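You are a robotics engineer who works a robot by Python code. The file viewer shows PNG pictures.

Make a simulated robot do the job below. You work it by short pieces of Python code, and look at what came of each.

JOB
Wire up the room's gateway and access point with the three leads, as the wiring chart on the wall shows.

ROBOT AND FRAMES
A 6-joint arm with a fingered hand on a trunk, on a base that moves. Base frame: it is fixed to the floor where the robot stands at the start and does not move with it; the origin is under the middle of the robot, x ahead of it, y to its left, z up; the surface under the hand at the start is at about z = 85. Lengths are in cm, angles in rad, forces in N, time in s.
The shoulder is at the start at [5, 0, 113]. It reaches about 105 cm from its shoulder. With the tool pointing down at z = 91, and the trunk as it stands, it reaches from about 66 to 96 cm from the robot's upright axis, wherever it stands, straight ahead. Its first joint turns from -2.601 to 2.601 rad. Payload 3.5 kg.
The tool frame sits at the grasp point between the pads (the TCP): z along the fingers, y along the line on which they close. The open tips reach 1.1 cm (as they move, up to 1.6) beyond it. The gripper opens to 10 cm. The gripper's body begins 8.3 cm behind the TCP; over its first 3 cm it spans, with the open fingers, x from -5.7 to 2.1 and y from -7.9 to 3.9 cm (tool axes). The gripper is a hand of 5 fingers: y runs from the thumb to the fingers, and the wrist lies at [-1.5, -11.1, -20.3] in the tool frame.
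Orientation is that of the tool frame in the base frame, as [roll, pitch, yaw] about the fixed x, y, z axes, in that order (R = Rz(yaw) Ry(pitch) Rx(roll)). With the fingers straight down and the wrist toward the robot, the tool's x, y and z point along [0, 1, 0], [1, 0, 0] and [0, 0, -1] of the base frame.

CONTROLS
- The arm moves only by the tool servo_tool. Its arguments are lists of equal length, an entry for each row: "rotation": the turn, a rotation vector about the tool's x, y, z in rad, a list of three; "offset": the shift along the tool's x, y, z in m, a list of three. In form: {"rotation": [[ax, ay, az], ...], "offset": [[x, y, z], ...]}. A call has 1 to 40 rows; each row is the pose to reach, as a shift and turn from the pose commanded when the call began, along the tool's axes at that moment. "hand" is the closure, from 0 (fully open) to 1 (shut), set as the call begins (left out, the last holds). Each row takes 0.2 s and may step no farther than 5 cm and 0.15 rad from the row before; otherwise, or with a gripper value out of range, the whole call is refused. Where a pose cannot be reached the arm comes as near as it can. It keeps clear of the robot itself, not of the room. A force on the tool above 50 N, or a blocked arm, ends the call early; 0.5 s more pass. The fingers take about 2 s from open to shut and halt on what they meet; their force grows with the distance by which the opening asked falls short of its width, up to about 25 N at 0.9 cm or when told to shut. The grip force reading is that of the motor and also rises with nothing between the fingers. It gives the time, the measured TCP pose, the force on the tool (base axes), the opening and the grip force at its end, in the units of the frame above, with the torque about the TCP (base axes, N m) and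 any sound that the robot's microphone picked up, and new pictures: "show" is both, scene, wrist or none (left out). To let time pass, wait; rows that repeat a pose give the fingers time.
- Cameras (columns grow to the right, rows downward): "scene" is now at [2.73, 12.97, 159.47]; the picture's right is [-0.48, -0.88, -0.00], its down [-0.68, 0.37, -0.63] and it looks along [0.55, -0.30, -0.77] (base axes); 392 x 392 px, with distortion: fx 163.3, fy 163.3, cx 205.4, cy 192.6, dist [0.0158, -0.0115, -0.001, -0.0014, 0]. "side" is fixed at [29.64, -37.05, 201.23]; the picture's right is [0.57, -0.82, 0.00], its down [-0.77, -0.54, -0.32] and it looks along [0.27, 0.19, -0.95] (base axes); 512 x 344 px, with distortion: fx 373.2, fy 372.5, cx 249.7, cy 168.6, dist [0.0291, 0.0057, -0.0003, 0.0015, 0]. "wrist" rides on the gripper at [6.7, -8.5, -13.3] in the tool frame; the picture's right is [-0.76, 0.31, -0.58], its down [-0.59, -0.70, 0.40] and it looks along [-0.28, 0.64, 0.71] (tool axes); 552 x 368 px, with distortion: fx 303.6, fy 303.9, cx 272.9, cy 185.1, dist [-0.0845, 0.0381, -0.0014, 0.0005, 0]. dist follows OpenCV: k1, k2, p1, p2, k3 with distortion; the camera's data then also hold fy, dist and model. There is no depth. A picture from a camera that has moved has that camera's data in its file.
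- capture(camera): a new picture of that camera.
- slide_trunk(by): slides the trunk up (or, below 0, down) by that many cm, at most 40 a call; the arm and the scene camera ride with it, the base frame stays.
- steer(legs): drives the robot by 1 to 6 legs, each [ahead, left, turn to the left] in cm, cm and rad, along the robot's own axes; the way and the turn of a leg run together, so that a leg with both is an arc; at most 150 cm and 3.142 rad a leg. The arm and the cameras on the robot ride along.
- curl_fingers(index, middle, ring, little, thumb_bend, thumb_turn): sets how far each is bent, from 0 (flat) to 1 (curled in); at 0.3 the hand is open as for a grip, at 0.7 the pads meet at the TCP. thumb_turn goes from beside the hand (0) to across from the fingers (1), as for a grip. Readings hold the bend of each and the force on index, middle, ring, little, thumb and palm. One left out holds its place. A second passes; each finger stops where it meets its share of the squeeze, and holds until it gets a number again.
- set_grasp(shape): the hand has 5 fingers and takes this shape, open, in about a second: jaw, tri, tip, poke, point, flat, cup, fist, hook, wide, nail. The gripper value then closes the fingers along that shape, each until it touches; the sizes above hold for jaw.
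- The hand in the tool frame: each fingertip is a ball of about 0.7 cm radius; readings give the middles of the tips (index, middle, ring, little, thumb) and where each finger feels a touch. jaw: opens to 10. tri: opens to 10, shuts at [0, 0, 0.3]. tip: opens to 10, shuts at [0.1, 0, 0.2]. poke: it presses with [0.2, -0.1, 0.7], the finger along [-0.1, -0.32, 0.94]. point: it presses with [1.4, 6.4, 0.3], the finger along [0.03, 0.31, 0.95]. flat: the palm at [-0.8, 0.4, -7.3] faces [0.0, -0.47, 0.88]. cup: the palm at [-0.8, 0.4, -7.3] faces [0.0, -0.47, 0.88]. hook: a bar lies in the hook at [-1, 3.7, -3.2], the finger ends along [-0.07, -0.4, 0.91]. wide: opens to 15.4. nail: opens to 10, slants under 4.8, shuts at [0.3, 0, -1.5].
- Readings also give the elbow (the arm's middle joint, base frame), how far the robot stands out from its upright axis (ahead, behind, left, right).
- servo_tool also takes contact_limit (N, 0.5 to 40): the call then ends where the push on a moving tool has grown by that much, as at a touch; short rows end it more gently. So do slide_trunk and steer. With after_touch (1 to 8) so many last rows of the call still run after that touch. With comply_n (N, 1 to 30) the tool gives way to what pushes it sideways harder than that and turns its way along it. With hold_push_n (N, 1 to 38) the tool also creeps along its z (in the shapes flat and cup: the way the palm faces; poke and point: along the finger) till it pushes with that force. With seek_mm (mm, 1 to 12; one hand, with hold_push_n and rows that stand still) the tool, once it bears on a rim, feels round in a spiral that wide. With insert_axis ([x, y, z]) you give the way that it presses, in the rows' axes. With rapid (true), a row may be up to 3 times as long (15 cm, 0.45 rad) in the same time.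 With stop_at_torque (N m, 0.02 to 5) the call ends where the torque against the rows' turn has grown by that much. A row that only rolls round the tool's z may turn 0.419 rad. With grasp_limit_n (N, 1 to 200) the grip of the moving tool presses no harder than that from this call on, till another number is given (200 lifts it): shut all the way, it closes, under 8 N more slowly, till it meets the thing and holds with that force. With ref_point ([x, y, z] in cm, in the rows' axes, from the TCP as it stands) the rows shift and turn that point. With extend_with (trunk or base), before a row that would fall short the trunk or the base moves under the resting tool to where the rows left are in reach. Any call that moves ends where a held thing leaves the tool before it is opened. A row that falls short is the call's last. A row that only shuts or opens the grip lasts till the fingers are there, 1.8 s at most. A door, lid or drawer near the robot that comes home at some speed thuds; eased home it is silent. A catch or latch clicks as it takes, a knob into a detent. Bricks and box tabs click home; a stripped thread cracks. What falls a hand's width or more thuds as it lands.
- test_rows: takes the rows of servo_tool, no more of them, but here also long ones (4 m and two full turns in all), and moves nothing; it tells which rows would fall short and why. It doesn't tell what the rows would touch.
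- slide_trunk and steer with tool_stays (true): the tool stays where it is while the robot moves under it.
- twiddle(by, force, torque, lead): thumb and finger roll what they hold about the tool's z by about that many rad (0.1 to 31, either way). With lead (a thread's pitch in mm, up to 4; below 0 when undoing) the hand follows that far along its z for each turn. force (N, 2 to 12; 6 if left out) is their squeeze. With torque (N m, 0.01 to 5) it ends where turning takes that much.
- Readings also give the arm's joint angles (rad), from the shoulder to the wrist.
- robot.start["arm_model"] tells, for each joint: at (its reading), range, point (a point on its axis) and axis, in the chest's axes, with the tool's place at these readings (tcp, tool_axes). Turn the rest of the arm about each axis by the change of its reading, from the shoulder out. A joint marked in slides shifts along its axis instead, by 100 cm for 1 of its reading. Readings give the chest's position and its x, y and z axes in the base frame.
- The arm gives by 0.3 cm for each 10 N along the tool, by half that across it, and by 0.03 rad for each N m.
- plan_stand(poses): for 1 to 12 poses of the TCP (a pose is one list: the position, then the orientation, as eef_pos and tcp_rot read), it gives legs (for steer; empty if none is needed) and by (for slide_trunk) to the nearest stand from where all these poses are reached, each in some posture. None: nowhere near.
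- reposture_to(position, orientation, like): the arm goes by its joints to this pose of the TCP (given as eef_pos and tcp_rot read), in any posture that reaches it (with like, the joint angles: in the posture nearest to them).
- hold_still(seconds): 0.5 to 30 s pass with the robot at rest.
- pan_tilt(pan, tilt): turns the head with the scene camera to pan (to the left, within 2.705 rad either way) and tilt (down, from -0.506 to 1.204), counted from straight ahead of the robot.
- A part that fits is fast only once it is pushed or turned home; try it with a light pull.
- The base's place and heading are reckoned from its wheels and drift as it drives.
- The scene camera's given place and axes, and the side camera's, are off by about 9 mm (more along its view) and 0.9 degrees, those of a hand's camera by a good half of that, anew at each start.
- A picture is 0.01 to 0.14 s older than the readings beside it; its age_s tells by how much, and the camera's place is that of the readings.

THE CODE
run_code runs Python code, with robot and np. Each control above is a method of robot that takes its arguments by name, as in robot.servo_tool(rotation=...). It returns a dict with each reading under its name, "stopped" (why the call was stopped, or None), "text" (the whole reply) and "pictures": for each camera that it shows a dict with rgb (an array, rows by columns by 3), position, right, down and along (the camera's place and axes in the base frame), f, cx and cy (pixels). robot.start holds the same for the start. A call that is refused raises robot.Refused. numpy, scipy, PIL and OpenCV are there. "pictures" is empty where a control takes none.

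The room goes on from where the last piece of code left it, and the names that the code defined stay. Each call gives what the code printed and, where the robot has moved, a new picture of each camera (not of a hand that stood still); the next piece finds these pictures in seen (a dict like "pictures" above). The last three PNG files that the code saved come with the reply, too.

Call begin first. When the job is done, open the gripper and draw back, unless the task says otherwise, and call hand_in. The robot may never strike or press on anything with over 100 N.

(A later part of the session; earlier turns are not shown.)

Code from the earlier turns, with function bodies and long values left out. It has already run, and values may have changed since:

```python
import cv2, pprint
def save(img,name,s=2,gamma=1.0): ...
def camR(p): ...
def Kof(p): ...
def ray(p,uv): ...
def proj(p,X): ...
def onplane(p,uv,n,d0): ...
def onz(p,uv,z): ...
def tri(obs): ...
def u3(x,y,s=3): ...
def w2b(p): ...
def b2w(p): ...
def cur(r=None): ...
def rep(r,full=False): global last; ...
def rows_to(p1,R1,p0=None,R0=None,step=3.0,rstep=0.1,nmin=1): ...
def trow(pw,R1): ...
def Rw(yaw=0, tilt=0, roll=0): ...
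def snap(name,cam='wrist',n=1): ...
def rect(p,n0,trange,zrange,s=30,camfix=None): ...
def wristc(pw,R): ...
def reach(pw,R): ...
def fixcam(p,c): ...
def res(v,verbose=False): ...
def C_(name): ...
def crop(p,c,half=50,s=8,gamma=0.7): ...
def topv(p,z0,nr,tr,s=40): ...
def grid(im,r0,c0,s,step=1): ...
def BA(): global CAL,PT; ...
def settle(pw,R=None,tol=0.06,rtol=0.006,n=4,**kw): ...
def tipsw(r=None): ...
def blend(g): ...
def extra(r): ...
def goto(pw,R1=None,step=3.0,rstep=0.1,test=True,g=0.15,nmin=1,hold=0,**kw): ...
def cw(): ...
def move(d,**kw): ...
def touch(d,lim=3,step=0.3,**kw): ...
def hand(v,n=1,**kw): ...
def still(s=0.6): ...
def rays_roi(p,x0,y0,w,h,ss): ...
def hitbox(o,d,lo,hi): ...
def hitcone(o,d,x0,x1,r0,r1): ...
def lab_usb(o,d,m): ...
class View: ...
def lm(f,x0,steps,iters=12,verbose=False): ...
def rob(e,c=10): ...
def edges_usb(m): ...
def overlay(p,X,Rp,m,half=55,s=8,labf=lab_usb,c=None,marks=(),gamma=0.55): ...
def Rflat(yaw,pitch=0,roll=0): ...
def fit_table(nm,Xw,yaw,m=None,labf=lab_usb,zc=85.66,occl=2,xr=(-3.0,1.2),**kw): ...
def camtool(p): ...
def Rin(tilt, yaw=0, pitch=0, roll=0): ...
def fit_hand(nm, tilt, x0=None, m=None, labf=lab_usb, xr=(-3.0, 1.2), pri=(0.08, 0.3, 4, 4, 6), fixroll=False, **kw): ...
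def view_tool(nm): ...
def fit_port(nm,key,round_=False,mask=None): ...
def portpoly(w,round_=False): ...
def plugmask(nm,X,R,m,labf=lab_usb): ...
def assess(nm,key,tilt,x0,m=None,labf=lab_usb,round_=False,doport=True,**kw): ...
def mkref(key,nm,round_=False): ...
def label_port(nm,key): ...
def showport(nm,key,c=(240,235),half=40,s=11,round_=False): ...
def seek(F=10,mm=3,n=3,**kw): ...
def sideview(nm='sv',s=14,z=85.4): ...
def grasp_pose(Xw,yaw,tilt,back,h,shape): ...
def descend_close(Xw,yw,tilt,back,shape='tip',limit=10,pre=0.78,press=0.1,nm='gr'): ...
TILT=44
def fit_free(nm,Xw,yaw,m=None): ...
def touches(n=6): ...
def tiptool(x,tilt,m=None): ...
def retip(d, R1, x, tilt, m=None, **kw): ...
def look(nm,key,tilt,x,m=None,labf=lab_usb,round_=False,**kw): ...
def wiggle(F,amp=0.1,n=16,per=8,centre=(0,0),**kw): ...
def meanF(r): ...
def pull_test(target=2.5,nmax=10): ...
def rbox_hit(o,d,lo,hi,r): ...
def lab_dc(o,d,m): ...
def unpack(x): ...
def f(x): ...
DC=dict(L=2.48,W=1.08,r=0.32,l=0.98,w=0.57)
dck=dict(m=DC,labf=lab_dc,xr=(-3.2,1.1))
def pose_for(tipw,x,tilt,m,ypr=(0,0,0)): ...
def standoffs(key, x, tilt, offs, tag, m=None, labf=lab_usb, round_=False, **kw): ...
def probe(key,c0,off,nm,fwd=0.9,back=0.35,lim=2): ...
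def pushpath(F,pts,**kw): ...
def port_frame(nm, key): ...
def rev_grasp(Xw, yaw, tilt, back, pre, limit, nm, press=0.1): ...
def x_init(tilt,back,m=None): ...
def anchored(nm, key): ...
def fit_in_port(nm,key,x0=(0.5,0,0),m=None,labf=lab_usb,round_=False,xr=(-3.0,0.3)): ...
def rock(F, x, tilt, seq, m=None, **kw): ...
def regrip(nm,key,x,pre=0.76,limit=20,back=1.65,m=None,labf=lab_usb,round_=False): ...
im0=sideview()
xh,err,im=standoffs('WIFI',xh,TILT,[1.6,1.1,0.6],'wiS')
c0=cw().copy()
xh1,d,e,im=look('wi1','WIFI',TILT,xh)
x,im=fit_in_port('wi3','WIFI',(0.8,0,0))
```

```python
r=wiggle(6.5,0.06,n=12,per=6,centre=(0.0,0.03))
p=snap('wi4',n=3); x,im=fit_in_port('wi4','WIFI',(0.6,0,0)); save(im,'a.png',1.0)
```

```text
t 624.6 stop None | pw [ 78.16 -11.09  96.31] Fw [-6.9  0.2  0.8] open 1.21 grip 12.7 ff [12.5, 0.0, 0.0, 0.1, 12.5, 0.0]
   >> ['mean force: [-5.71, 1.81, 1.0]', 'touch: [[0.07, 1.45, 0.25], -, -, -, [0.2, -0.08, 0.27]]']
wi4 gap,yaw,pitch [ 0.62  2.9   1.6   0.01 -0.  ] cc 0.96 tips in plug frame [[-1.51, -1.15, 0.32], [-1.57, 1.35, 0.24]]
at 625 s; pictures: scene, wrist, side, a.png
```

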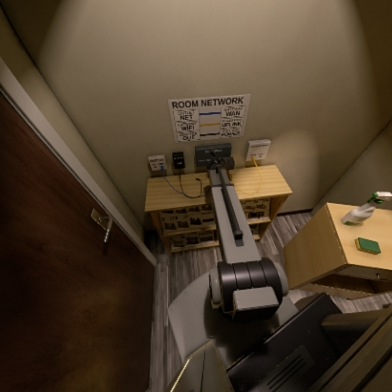

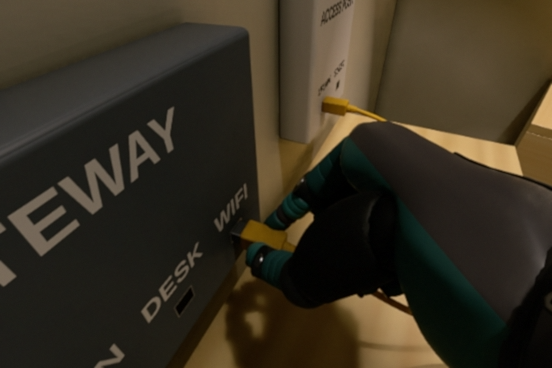

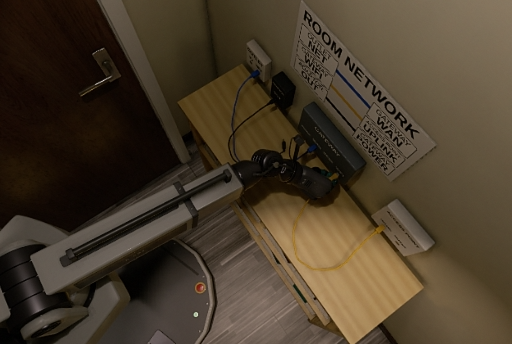

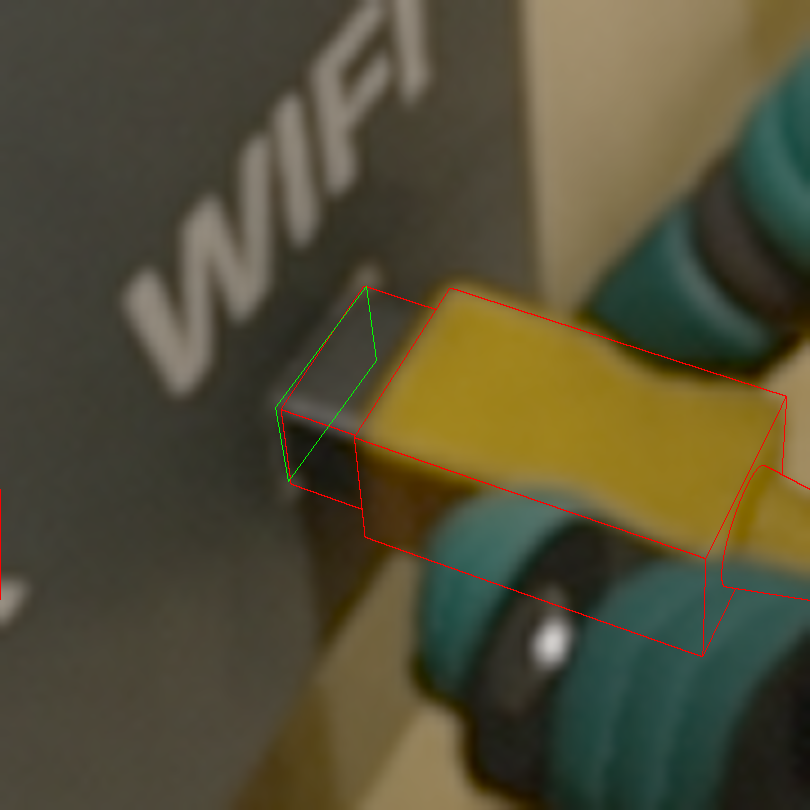

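```python
x,im=regrip('wi5','WIFI',x,pre=0.73); save(im,'a.png',1)
```

```text
t 625.2 stop None | pw [ 78.13 -11.08  96.31] Fw [-5.5 -1.   0.5] open 1.21 grip 12.8 ff [12.6, 0.1, 0.1, 0.0, 12.1, 0.0]
   >> ['touch: [[0.07, 1.38, 0.42], -, -, -, [0.21, -0.13, 0.26]]']
t 628.1 stop None | pw [ 78.13 -11.13  96.32] Fw [ 0.4  0.9 -1.3] open 2.5 grip 0.1 ff [0.0, 0.1, 0.0, 0.1, 0.1, 0.0]
   >> ['mean force: [-0.27, 0.37, 0.04]']
wi5a gap,yaw,pitch [ 0.71  0.43 -0.34  0.01  0.02] cc 0.97 tips in plug frame [[-1.59, -1.39, 0.32], [-2.09, 2.76, -0.06]]
regrip shift [ 0.07 -0.53 -0.26]
t 629.9 stop None | pw [ 78.34 -11.48  95.8 ] Fw [-1.1  0.9 -0.5] open 2.51 grip 0.1 ff [0.0, 0.0, 0.0, 0.0, 0.0, 0.0]
   >> ['mean force: [0.2, -0.26, 0.42]']
t 632.1 stop None | pw [ 78.35 -11.49  95.8 ] Fw [ 0.5 -0.3  0.3] open 1.5 grip 20.2 ff [17.6, 0.1, 0.1, 0.0, 17.5, 0.0]
   >> ['mean force: [-0.11, -0.03, -0.15]', 'touch: [[0.1, 0.82, 0.32], -, -, -, [0.01, -0.49, 0.2]]']
[[0.06, 1.21, 0.32], [-0.82, -1.58, -4.09], [-2.32, -1.87, -4.96], [-3.07, -1.68, -5.69], [0.05, -1.09, 0.26]]
wi5b gap,yaw,pitch [ 0.63  1.38  0.21 -0.01  0.01] cc 0.93 tips in plug frame [[-1.54, -1.11, -0.24], [-1.54, 1.19, -0.2]]
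at 632 s; pictures: scene, wrist, side, a.png
```

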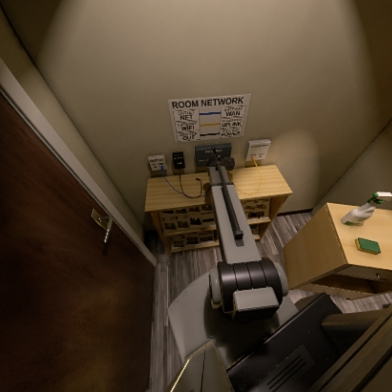

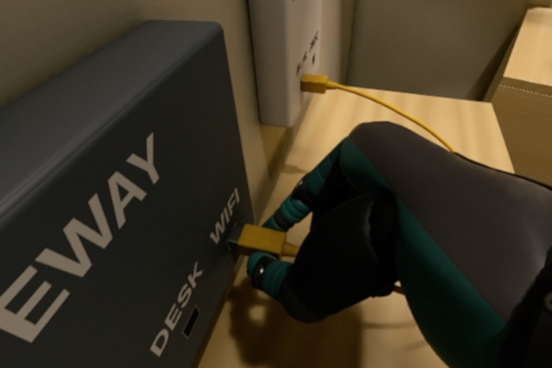

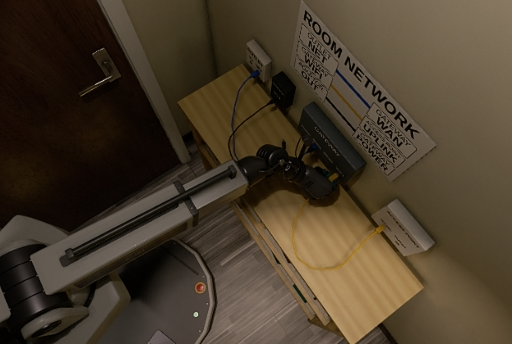

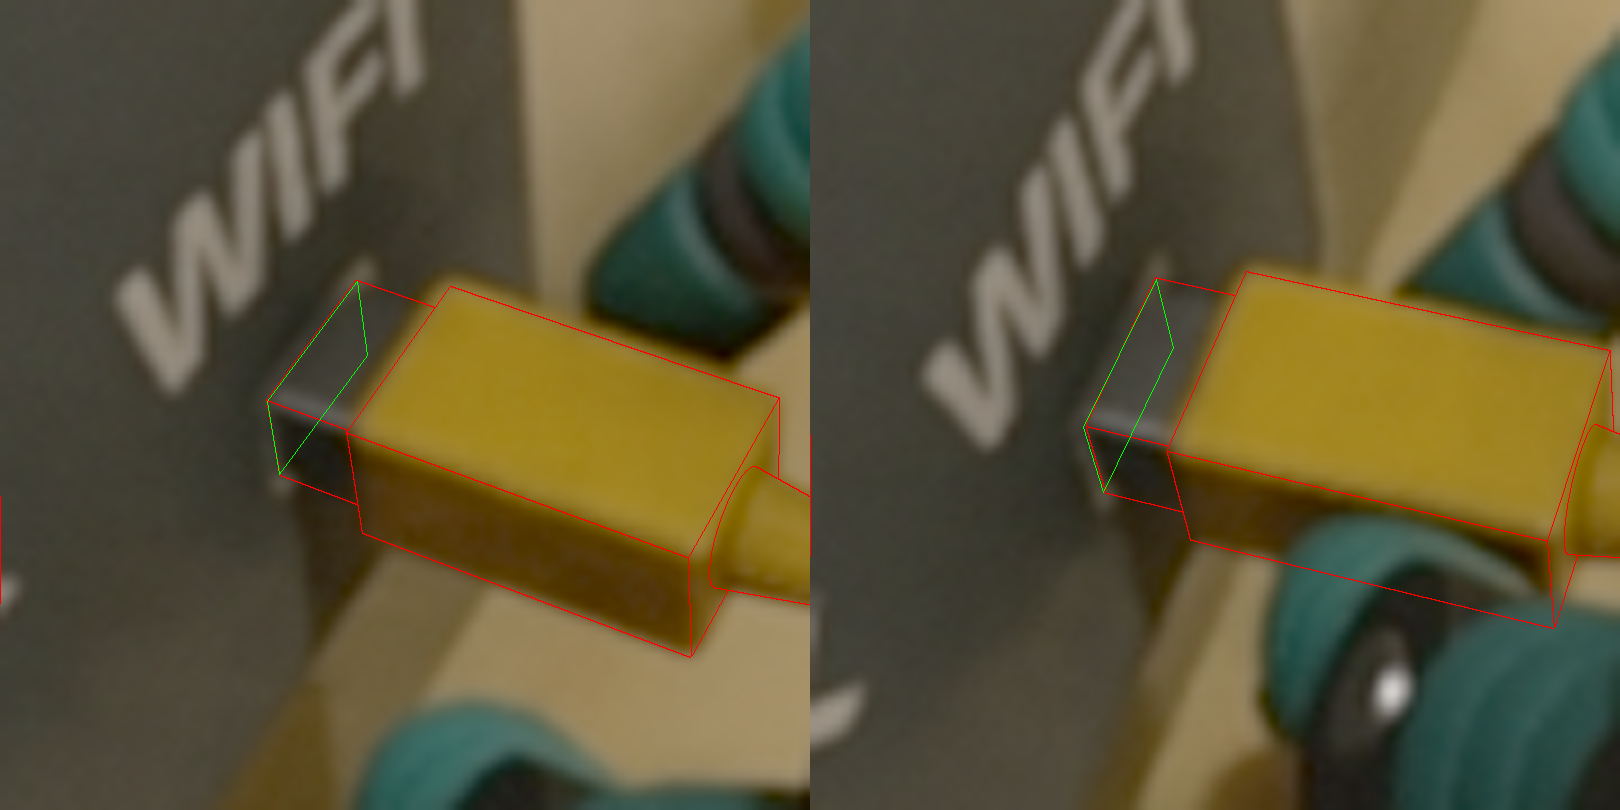

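```python
r=wiggle(14,0.06,n=18,per=6,centre=(0.07,0))
r=still(0.5)
p=snap('wi6',n=3); x,im=fit_in_port('wi6','WIFI',(0.2,0,0)); save(im,'a.png',1.0)
```

```text
t 636.5 stop None | pw [ 79.14 -11.68  95.98] Fw [-13.3  -0.8  -0.5] open 0.87 grip 19.8 ff [19.0, 0.1, 0.0, 0.0, 18.3, 0.0]
   >> ['mean force: [-13.41, 4.12, -0.04]', 'touch: [[0.11, 0.88, 0.23], -, -, -, [-0.11, -0.62, 0.25]]', 'heard: snap']
t 637.0 stop None | pw [ 79.15 -11.68  95.98] Fw [-13.6  -1.3   0.2] open 0.87 grip 20.0 ff [18.9, 0.1, 0.1, 0.0, 18.3, 0.1]
   >> ['mean force: [-13.1, 3.93, 0.1]', 'touch: [[0.15, 0.92, 0.38], -, -, -, [-0.13, -0.6, 0.16]]']
wi6 gap,yaw,pitch [ 0.04  1.46 -0.58 -0.02  0.02] cc 0.89 tips in plug frame [[-1.36, -1.11, -0.23], [-1.49, 1.25, -0.27]]
at 637 s; pictures: scene, wrist, side, a.png
```

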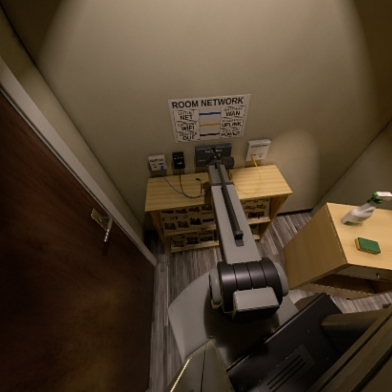

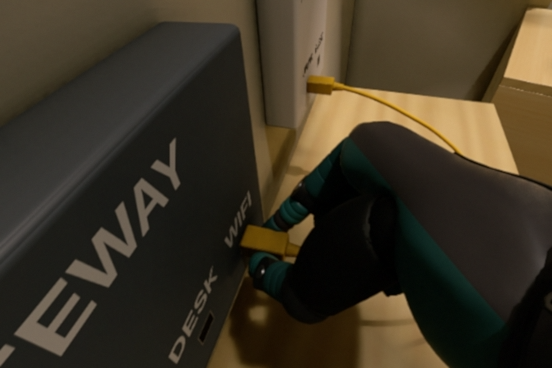

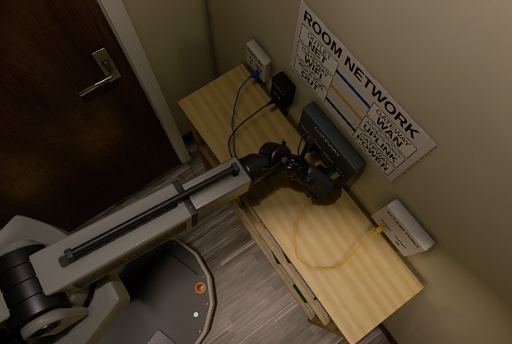

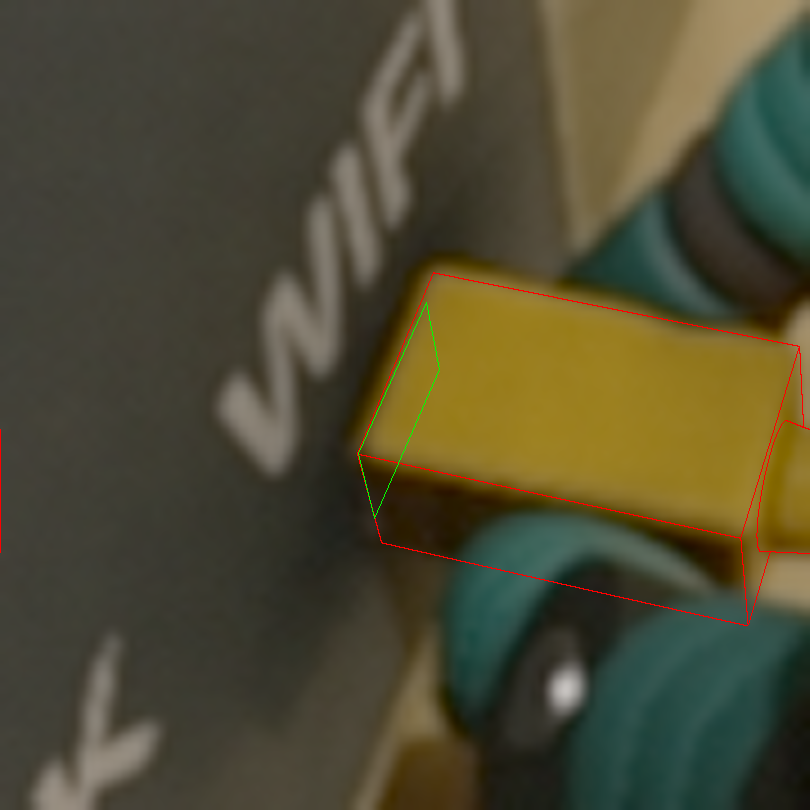

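```python
r=pull_test(nmax=12)
p=snap('wi8',n=3); x,im=fit_in_port('wi8','WIFI',(0.05,0,0))
move([0.06,0,0],g=0); hand(0.72,4); move([-0.5,0,3],step=0.5); move([-4,0,3],step=1)
p=snap('wi9',n=3); x,im2=fit_in_port('wi9','WIFI',(0.05,1,0))
save(np.hstack([im,im2]),'a.png',1)
move([-2,0,3],step=1.5)
goto([70,10,104],Rw(10,44,0),step=1.5)
goto([71,9,94],Rw(10,44,0),step=1,hold=3)
p=snap('bk0',n=3); save(grid(topv(p,85.6,(83,68),(15,-1),55),83,15,55,1),'b.png',1)
```

```text
t 637.5 stop None | pw [ 79.13 -11.66  95.97] Fw [-13.2  -1.2  -0.1] open 0.87 grip 20.2 ff [18.6, 0.0, 0.1, 0.0, 18.2, 0.0]
   >> ['mean force: [-13.36, 3.83, -0.07]', 'touch: [[0.02, 1.0, 0.28], -, -, -, [-0.01, -0.58, 0.14]]']
t 638.3 stop None | pw [ 79.09 -11.67  95.96] Fw [-11.5  -0.    1.2] open 0.92 grip 20.4 ff [18.0, 0.1, 0.1, 0.1, 18.3, 0.0]
   >> ['mean force: [-10.37, 3.69, 0.14]', 'touch: [[0.12, 0.8, 0.27], -, -, -, [0.01, -0.65, 0.25]]']
t 639.2 stop None | pw [ 79.05 -11.64  95.73] Fw [-8.6 -0.6 -0.4] open 0.91 grip 19.8 ff [18.1, 0.1, 0.0, 0.1, 18.0, 0.0]
   >> ['mean force: [-7.46, 2.21, 0.22]', 'touch: [[0.02, 0.72, 0.3], -, -, -, [0.06, -0.8, 0.21]]']
t 640.1 stop None | pw [ 79.   -11.63  95.7 ] Fw [-5.  -1.6  0.6] open 0.86 grip 20.1 ff [18.1, 0.0, 0.1, 0.1, 17.5, 0.0]
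   >> ['mean force: [-4.87, 1.44, 0.32]', 'touch: [[0.11, 0.83, 0.3], -, -, -, [0.13, -0.7, 0.14]]']
t 641.0 stop None | pw [ 78.99 -11.56  95.84] Fw [-2.7  0.2 -0.6] open 0.85 grip 20.0 ff [17.5, 0.0, 0.0, 0.0, 17.7, 0.1]
   >> ['mean force: [-1.77, 0.53, 0.02]', 'touch: [[0.09, 0.8, 0.27], -, -, -, [0.09, -0.72, 0.23]]']
t 641.9 stop None | pw [ 78.93 -11.52  95.79] Fw [-0.8 -1.3  1.5] open 0.86 grip 20.0 ff [18.5, 0.0, 0.0, 0.1, 16.6, 0.0]
   >> ['mean force: [-0.34, -1.57, 1.13]', 'touch: [[0.09, 0.77, 0.31], -, -, -, [0.14, -0.73, 0.27]]']
t 642.8 stop None | pw [ 78.95 -11.58  95.78] Fw [ 1.8 -2.4  0.8] open 0.86 grip 20.2 ff [18.5, 0.0, 0.0, 0.0, 16.2, 0.1]
   >> ['mean force: [0.32, -2.8, 0.71]', 'touch: [[0.18, 0.67, 0.33], -, -, -, [0.2, -0.66, 0.2]]']
t 643.7 stop None | pw [ 78.95 -11.59  95.75] Fw [ 3.4 -0.5  1.8] open 0.86 grip 19.7 ff [18.0, 0.0, 0.0, 0.0, 17.1, 0.0]
   >> ['mean force: [1.53, -2.25, 1.75]', 'touch: [[0.09, 0.81, 0.31], -, -, -, [0.19, -0.71, 0.2]]']
t 644.7 stop None | pw [ 78.94 -11.62  95.76] Fw [ 1.7 -0.   1.3] open 0.86 grip 20.6 ff [17.5, 0.0, 0.0, 0.1, 17.2, 0.0]
   >> ['mean force: [2.44, -0.87, 1.0]', 'touch: [[0.1, 0.8, 0.3], -, -, -, [0.11, -0.69, 0.19]]']
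pull [2.59  0.014 1.   ]
wi8 gap,yaw,pitch [ 0.04 -0.69  0.84 -0.02  0.01] cc 0.95 tips in plug frame [[-1.61, -1.09, -0.2], [-1.56, 1.26, -0.07]]
t 645.2 stop None | pw [ 78.95 -11.62  95.76] Fw [ 1.4 -2.8  0.8] open 1.0 grip 20.2 ff [18.9, 0.0, 0.1, 0.1, 17.3, 0.1]
   >> ['touch: [[0.16, 0.83, 0.33], -, -, -, [0.07, -0.68, 0.23]]']
t 647.2 stop None | pw [ 78.9  -11.55  95.77] Fw [-0.8  0.4  0. ] open 2.56 grip 0.1 ff [0.0, 0.1, 0.1, 0.1, 0.1, 0.0]
   >> ['mean force: [0.42, -0.64, 0.41]']
t 649.0 stop None | pw [ 78.44 -11.57  99.01] Fw [-0.3  0.4  1.1] open 2.56 grip 0.0 ff [0.0, 0.0, 0.0, 0.0, 0.1, 0.0]
t 650.6 stop None | pw [ 74.39 -11.65 101.71] Fw [-0.1  0.5 -0.3] open 2.56 grip 0.1 ff [0.0, 0.0, 0.0, 0.1, 0.1, 0.1]
wi9 gap,yaw,pitch [ 0.08 -2.79 -6.22 -0.01  0.  ] cc 0.93 tips in plug frame [[-6.58, -2.32, 4.88], [-6.9, 1.95, 4.92]]
t 651.5 stop None | pw [ 72.4  -11.61 104.85] Fw [0.7 0.5 0.5] open 2.56 grip 0.0 ff [0.0, 0.0, 0.1, 0.0, 0.0, 0.1]
t 655.7 stop None | pw [ 70.08  10.03 104.  ] Fw [ 0.2  0.5 -0.3] open 2.56 grip 0.1 ff [0.0, 0.0, 0.0, 0.1, 0.0, 0.0]
t 658.5 stop None | pw [70.99  8.95 94.11] Fw [ 0.8 -0.2 -0.4] open 2.56 grip 0.0 ff [0.0, 0.0, 0.1, 0.0, 0.1, 0.0]
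   >> ['mean force: [0.21, 0.1, -0.43]']
at 659 s; pictures: scene, wrist, side, a.png, b.png
```

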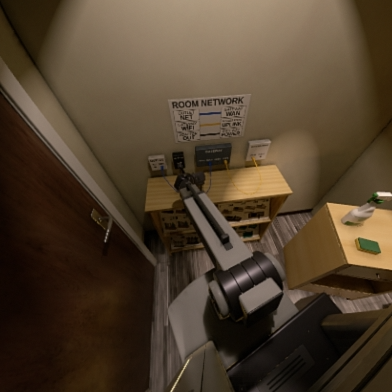

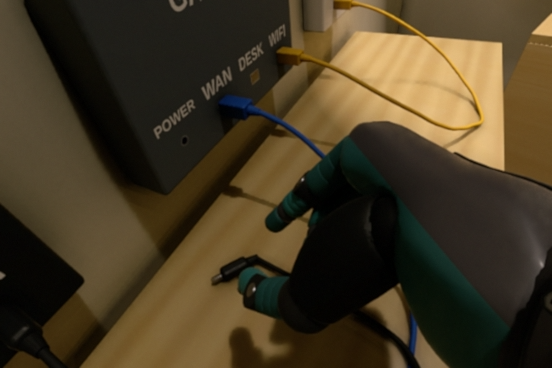

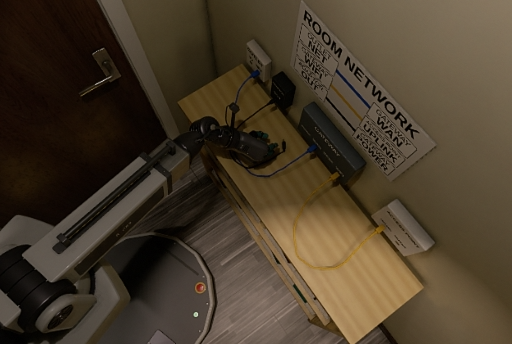

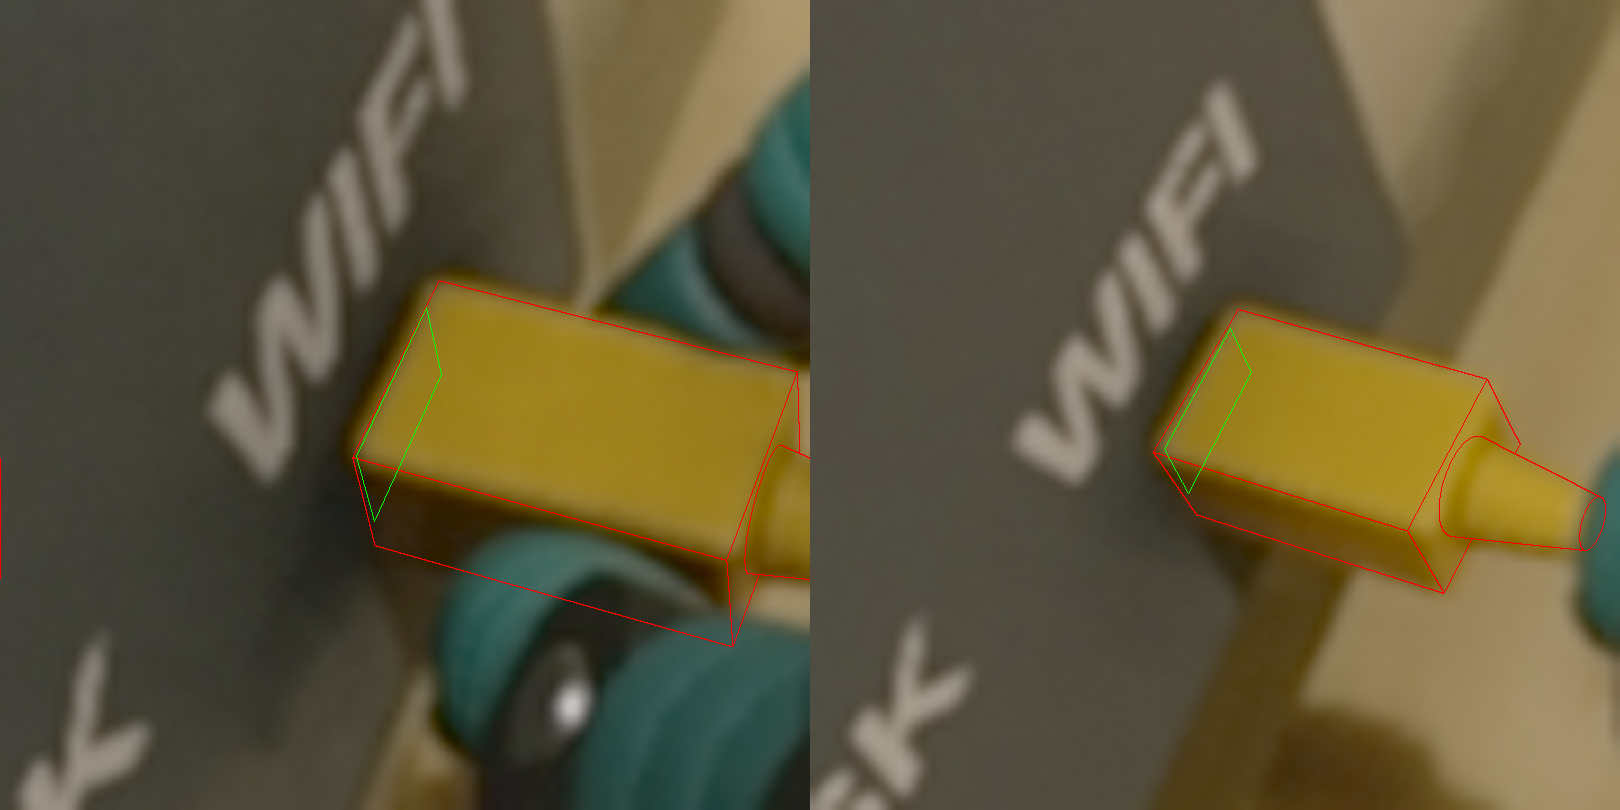

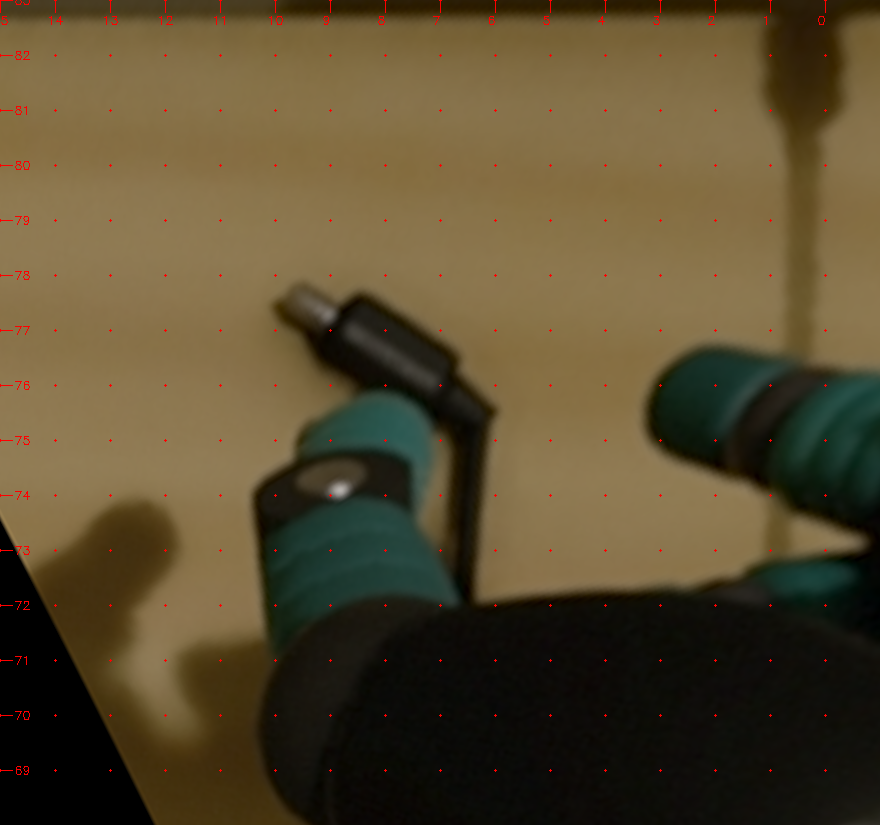

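```python
print(DC,dck)
goto([72.5,8.0,90],Rw(20,44,0),step=0.8,rstep=0.04,hold=3)
p=snap('bk1',n=3)
Xk,yk,im=fit_table('bk1',[77.15,8.85],56,DC,lab_dc,zc=85.6,**dck)
Xk0,yk0,im0=fit_table('bk0',[77.15,8.85],56,DC,lab_dc,zc=85.6,**dck)
save(np.hstack([im0,im]),'a.png',1)
```

```text
{'L': 2.48, 'W': 1.08, 'r': 0.32, 'l': 0.98, 'w': 0.57} {'m': {'L': 2.48, 'W': 1.08, 'r': 0.32, 'l': 0.98, 'w': 0.57}, 'labf': <function lab_dc at 0x7f3cdd8cf100>, 'xr': (-3.2, 1.1)}
t 660.4 stop None | pw [72.59  7.88 90.03] Fw [ 0.3 -0.3 -0.4] open 2.56 grip 0.1 ff [0.0, 0.0, 0.0, 0.1, 0.0, 0.0]
   >> ['mean force: [0.24, -0.28, -0.2]']
Traceback (most recent call last):
  File "code116", line 4, in <module>
    Xk,yk,im=fit_table('bk1',[77.15,8.85],56,DC,lab_dc,zc=85.6,**dck)
             ~~~~~~~~~^^^^^^^^^^^^^^^^^^^^^^^^^^^^^^^^^^^^^^^^^^^^^^^
TypeError: fit_table() got multiple values for argument 'm'
at 660 s; pictures: scene, wrist, side
```

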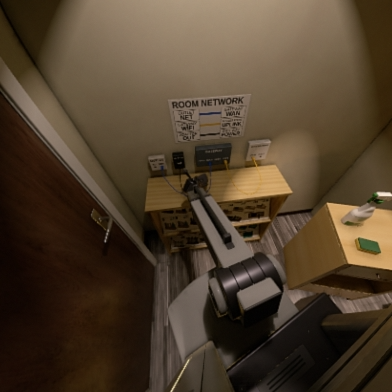

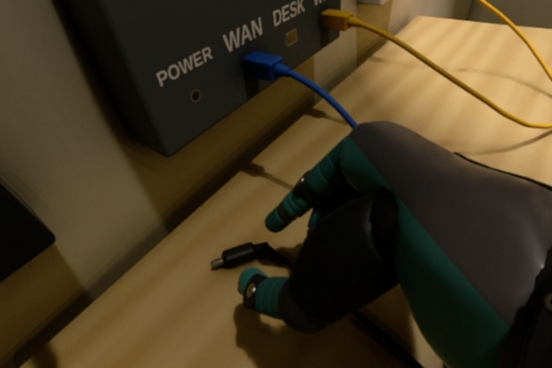

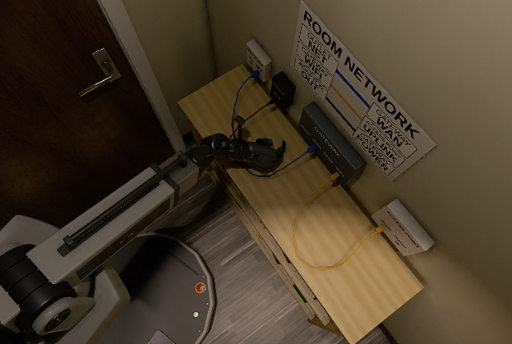

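```python
Xk,yk,im=fit_table('bk1',[77.15,8.85],56,zc=85.6,**dck)
Xk0,yk0,im0=fit_table('bk0',[77.15,8.85],56,zc=85.6,**dck)
save(np.hstack([im0,im]),'a.png',1)
sv=sideview(); save(sv[:,200:900],'b.png',1.4)
```

```text
bk1 plug [77.031  8.738 85.6  ] yaw 54.7 rms 6.11
bk0 plug [77.286  8.777 85.6  ] yaw 54.7 rms 6.37
at 660 s; pictures: a.png, b.png
```

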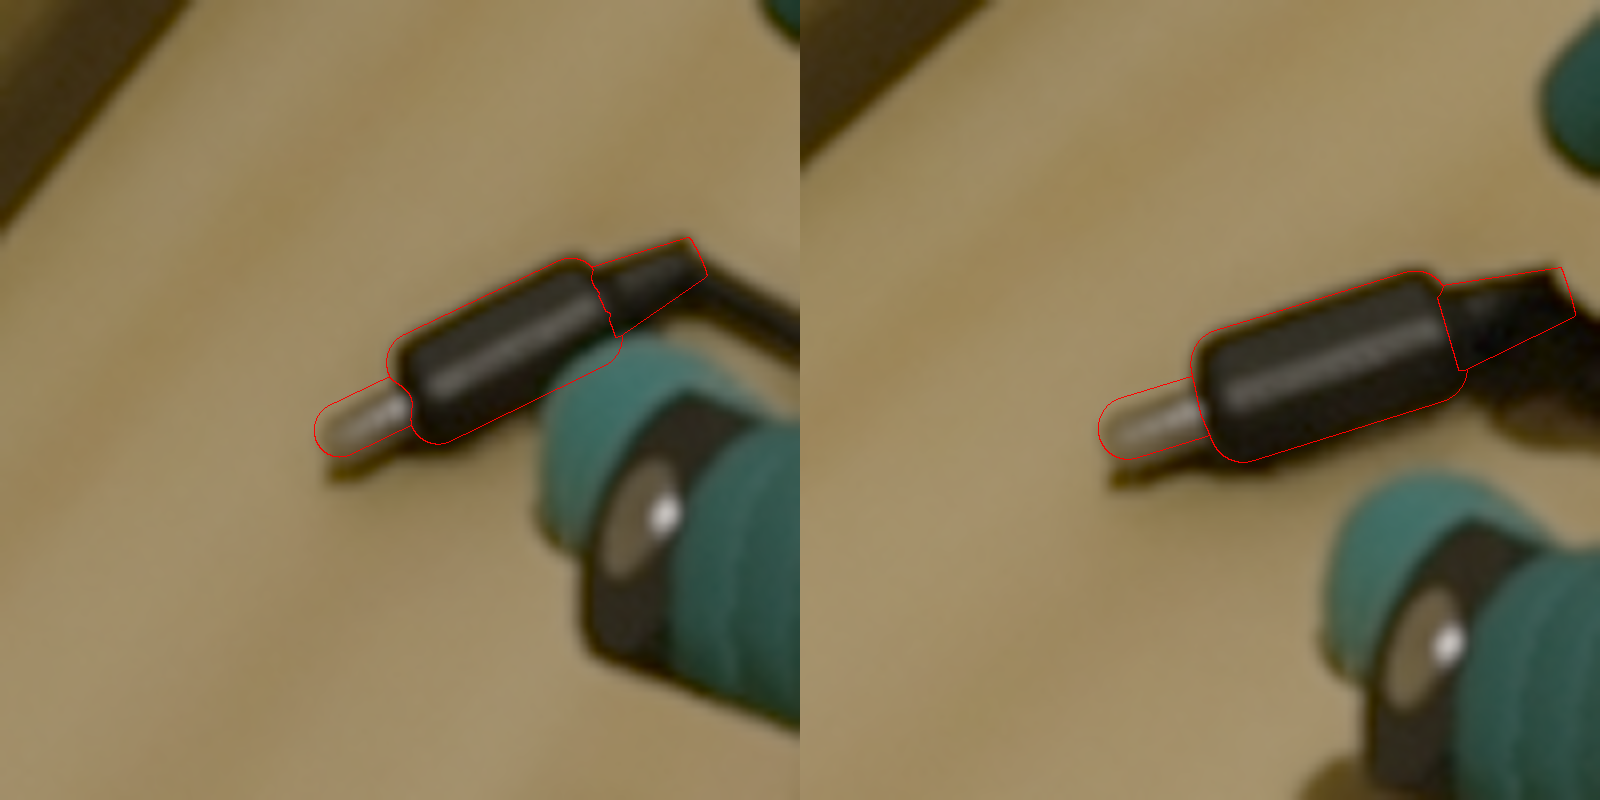

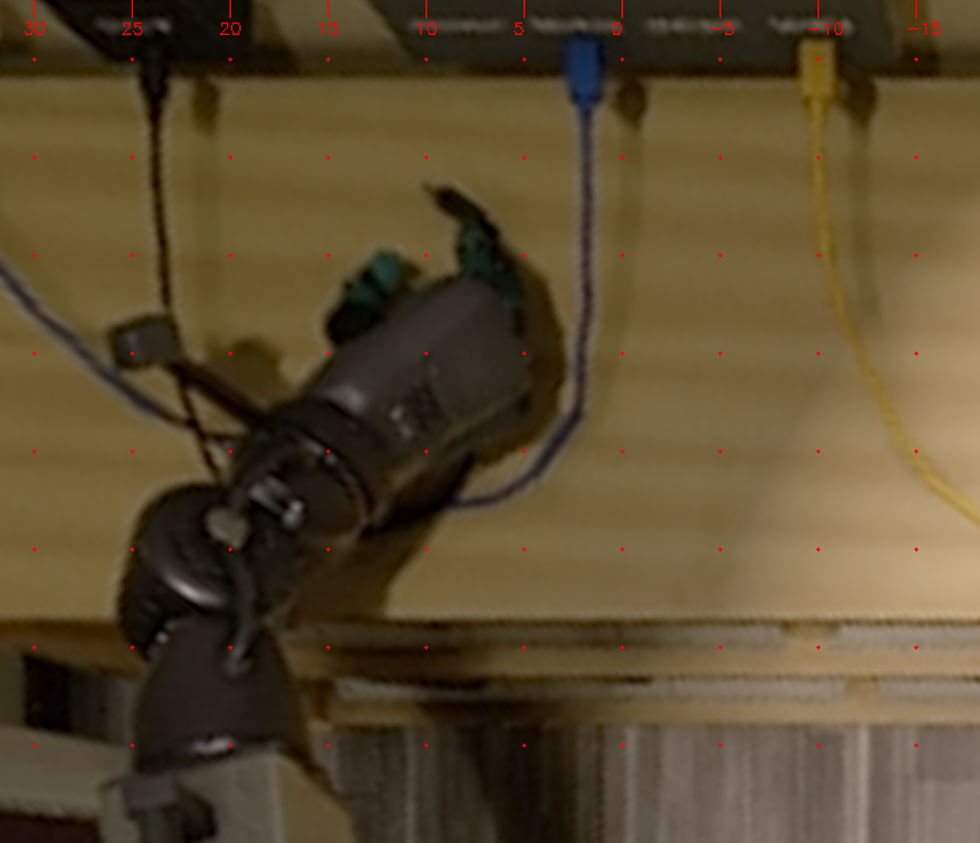

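```python
Xk=(2*Xk+Xk0)/3; yk=53
pw,R=grasp_pose(Xk,yk,TILT,1.4,2.6,'tip')
goto(pw,Rw(25,TILT,0),step=0.6,rstep=0.03,hand=0.82)
r=goto(pw,R,step=0.5,rstep=0.03,hold=3)
p=snap('bk2',n=3); Xk2,yk2,im=fit_table('bk2',Xk[:2],55,zc=85.6,**dck); save(im,'a.png',0.8)
sv=sideview(); save(sv[:,200:900],'b.png',1.4)
```

```text
t 662.3 stop None | pw [76.17  7.37 87.86] Fw [-1.   0.7  0.3] open 1.73 grip 0.0 ff [0.1, 0.0, 0.1, 0.0, 0.0, 0.1]
t 667.0 stop None | pw [76.1   7.42 87.83] Fw [ 0.5 -0.1 -0.4] open 1.73 grip 0.2 ff [0.1, 0.1, 0.1, 0.0, 0.0, 0.0]
   >> ['mean force: [-0.02, -0.05, -0.13]']
bk2 plug [76.937  8.775 85.6  ] yaw 58.1 rms 4.44
at 667 s; pictures: scene, wrist, side, a.png, b.png
```

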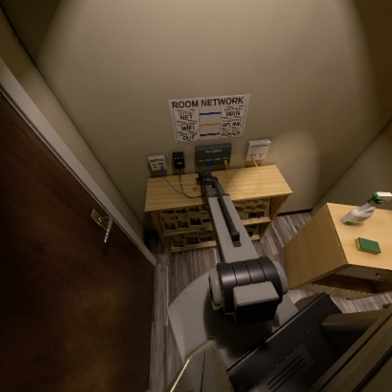

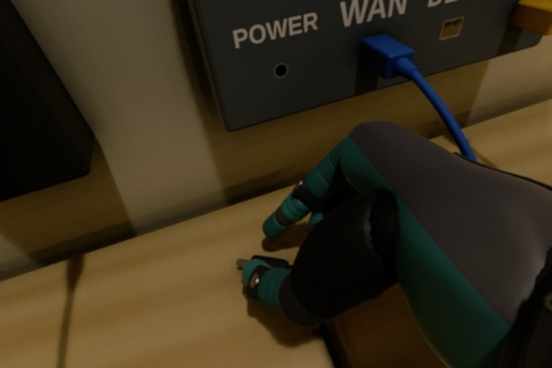

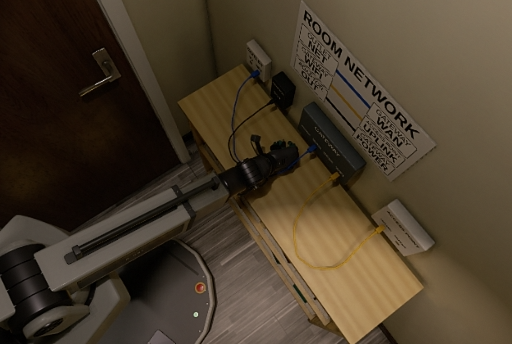

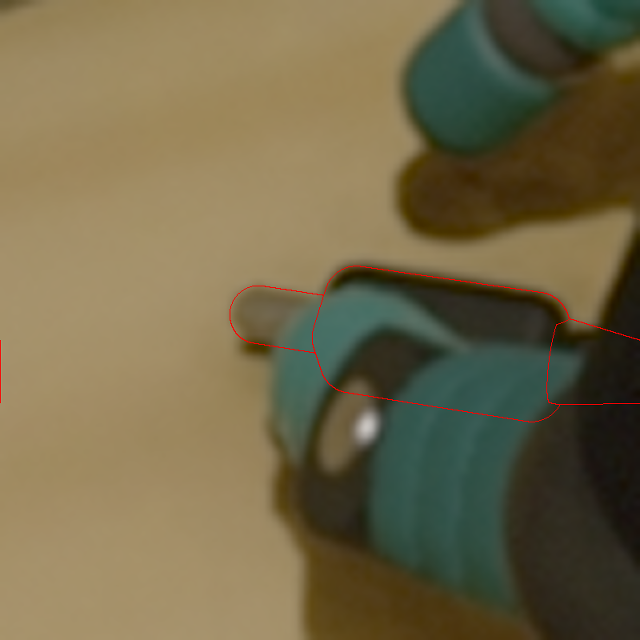

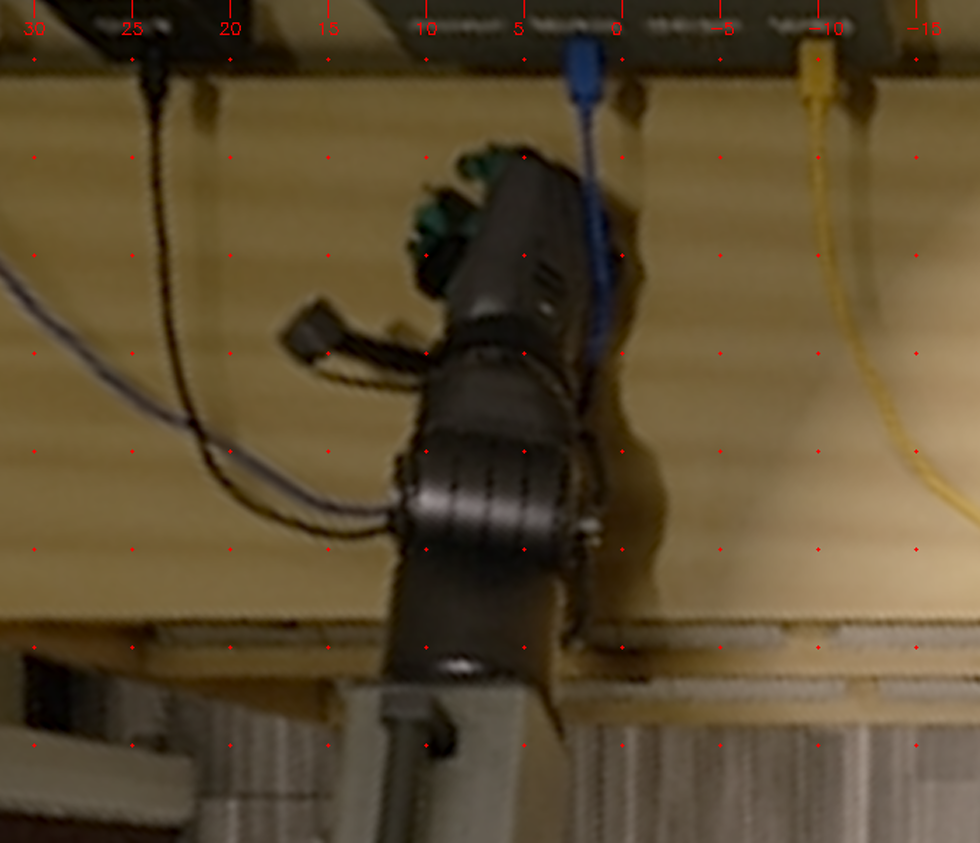

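```python
im=descend_close(np.array([77.02,8.77,85.6]),55,TILT,1.4,limit=14,pre=0.82,press=0.16,nm='bk3')
r=move([0,0,1.2],step=0.3,hold=2)
p=snap('bk4',n=3); xh,X,R,im2=fit_hand('bk4',TILT,x_init(TILT,1.4),fixroll=True,**dck)
save(np.hstack([im,cv2.resize(im2,(770,770))]),'b.png',0.75)
```

```text
t 667.9 stop None | pw [76.13  7.47 87.22] Fw [-0.2 -0.6 -0.3] open 1.73 grip 0.0 ff [0.0, 0.0, 0.1, 0.1, 0.0, 0.0]
t 668.3 stop None | pw [76.13  7.47 87.23] Fw [-0.1  0.5 -0.5] open 1.73 grip 0.0 ff [0.1, 0.0, 0.1, 0.0, 0.0, 0.0]
   >> ['mean force: [-0.05, -0.03, -0.11]']
t 671.8 stop stopped in row 15: the force on the tool changed by as much as was asked; the commanded pose now lies on the row's line, as far along as the tool got | pw [76.22  7.47 86.12] Fw [0.3 0.5 1.1] open 1.85 grip 0.0 ff [0.0, 0.0, 0.1, 0.0, 1.1, 0.1]
   >> ['touch: [-, -, -, -, [-0.45, -1.8, 1.19]]']
t 672.7 stop None | pw [76.04  7.55 85.91] Fw [ 0.3 -1.3  4.7] open 1.79 grip 0.1 ff [0.0, 0.0, 0.1, 0.1, 4.6, 0.1]
   >> ['mean force: [-0.35, -0.46, 4.35]', 'touch: [-, -, -, -, [-0.46, -1.6, 1.11]]']
[[77.393  6.798 85.692]
 [74.831  8.734 85.803]]
t 675.0 stop None | pw [75.99  7.42 86.14] Fw [ 0.3 -0.8  2.8] open 0.66 grip 13.5 ff [13.5, 0.1, 0.0, 0.0, 15.6, 0.1]
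   >> ['mean force: [-0.48, -0.07, 2.93]', 'touch: [[0.02, 0.68, 0.25], -, -, -, [0.17, -0.54, 0.34]]']
[[0.08, 1.04, 0.24], [-0.85, -1.61, -4.91], [-2.3, -1.98, -5.43], [-3.19, -1.71, -6.2], [0.18, -0.89, 0.3]] [[76.973  7.002 86.021]
 [75.464  8.211 86.05 ]]
t 676.7 stop None | pw [76.15  7.4  87.11] Fw [ 0.3 -0.1 -0.5] open 0.67 grip 6.3 ff [5.2, 0.1, 0.0, 0.0, 5.2, 0.1]
   >> ['mean force: [0.08, -0.15, -0.28]', 'touch: [[0.09, 0.66, 0.33], -, -, -, [0.19, -0.47, 0.29]]']
bk4 in hand [ 1.49  0.03 -0.37  3.21 -4.44  0.  ] sd [0.01 0.02 0.03 0.71 0.95 0.02] rms 3.38 pinch in plug [-1.21  0.    0.19] tip [ 2.46  0.09 -0.45]
at 677 s; pictures: scene, wrist, side, b.png
```

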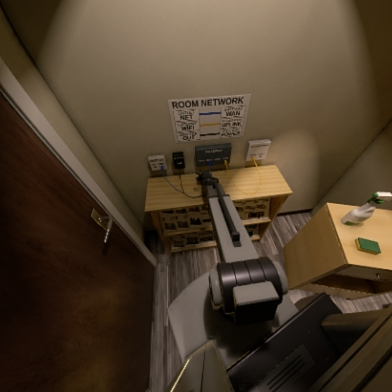

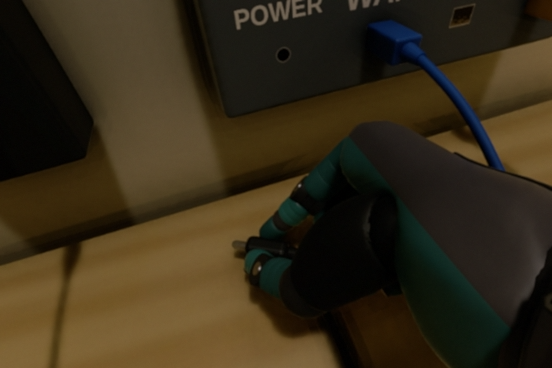

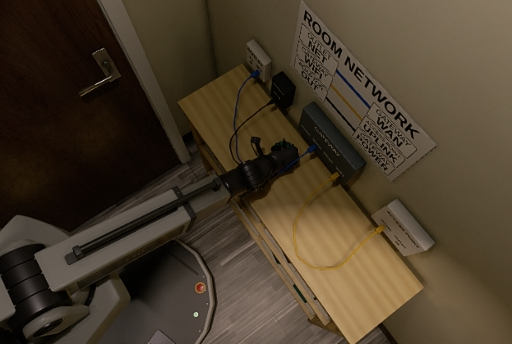

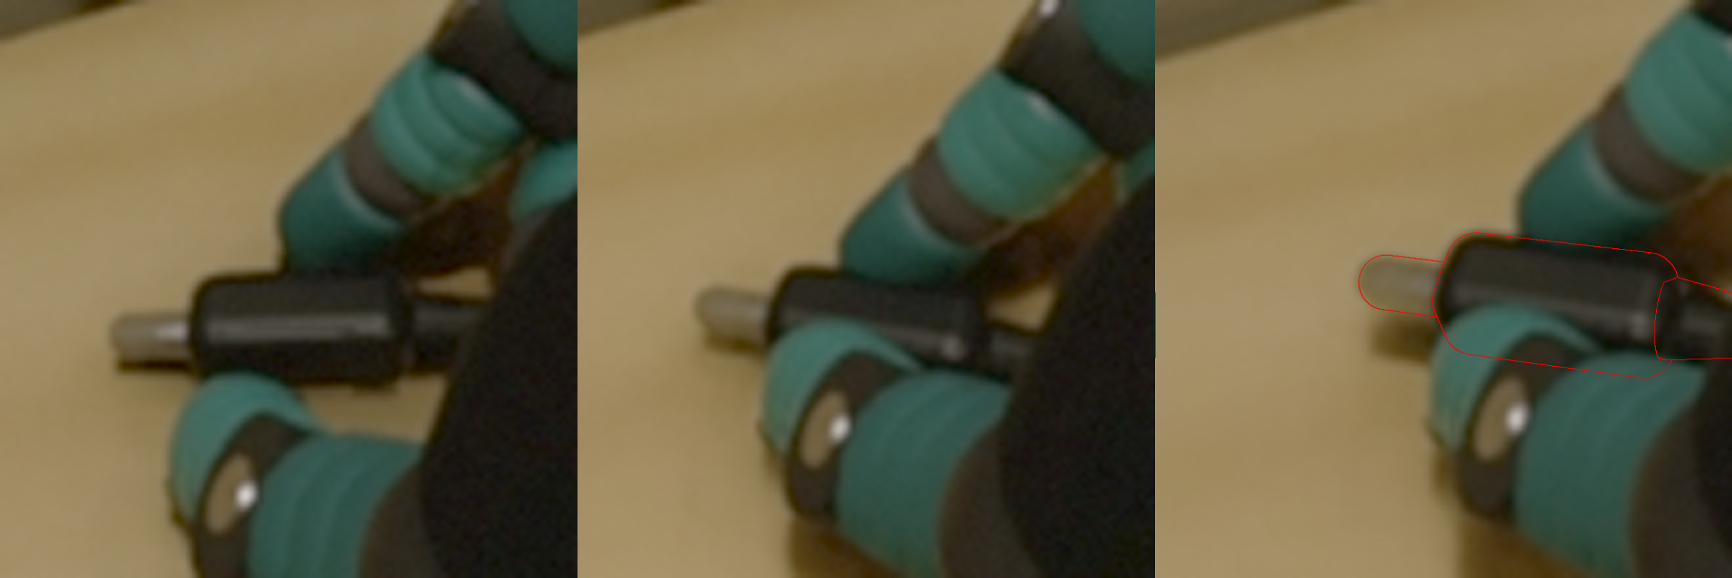

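```python
r=goto([75.2,7.8,88],Rw(0,TILT,0),step=0.5,rstep=0.03)
p=snap('bk5',n=2); xh,X,R,im1=fit_hand('bk5',TILT,xh,fixroll=True,**dck)
r=goto([74.8,6.5,96],Rw(0,TILT,0),step=0.5,rstep=0.03,hold=2)
p=snap('bk6',n=3); xh,X,R,im2=fit_hand('bk6',TILT,xh,fixroll=True,**dck)
save(np.hstack([im1,im2]),'a.png',0.9)
sv=sideview(); save(sv[:,200:900],'b.png',1.4)
```

```text
t 683.4 stop None | pw [75.11  7.81 87.87] Fw [-0.2  0.5 -0.6] open 0.73 grip 6.1 ff [5.8, 0.0, 0.2, 0.1, 5.5, 0.0]
   >> ['touch: [[0.08, 0.84, 0.31], -, -, -, [0.26, -0.4, 0.23]]']
bk5 in hand [ 1.52 -0.13 -0.42  0.59 -3.1   0.  ] sd [0.02 0.02 0.04 0.58 0.9  0.02] rms 4.63 pinch in plug [-1.25  0.    0.26] tip [ 2.5  -0.12 -0.47]
t 687.3 stop None | pw [74.72  6.46 95.95] Fw [-0.2 -0.3 -0.1] open 0.73 grip 6.2 ff [5.6, 0.0, 0.0, 0.0, 5.6, 0.0]
   >> ['mean force: [0.17, 0.15, 0.14]', 'touch: [[0.17, 0.8, 0.39], -, -, -, [0.25, -0.42, 0.25]]']
bk6 in hand [ 1.55 -0.14 -0.4   0.16 -0.23  0.  ] sd [0.02 0.03 0.04 0.77 1.23 0.02] rms 5.05 pinch in plug [-1.24 -0.02  0.26] tip [ 2.53 -0.14 -0.4 ]
at 687 s; pictures: scene, wrist, side, a.png, b.png
```

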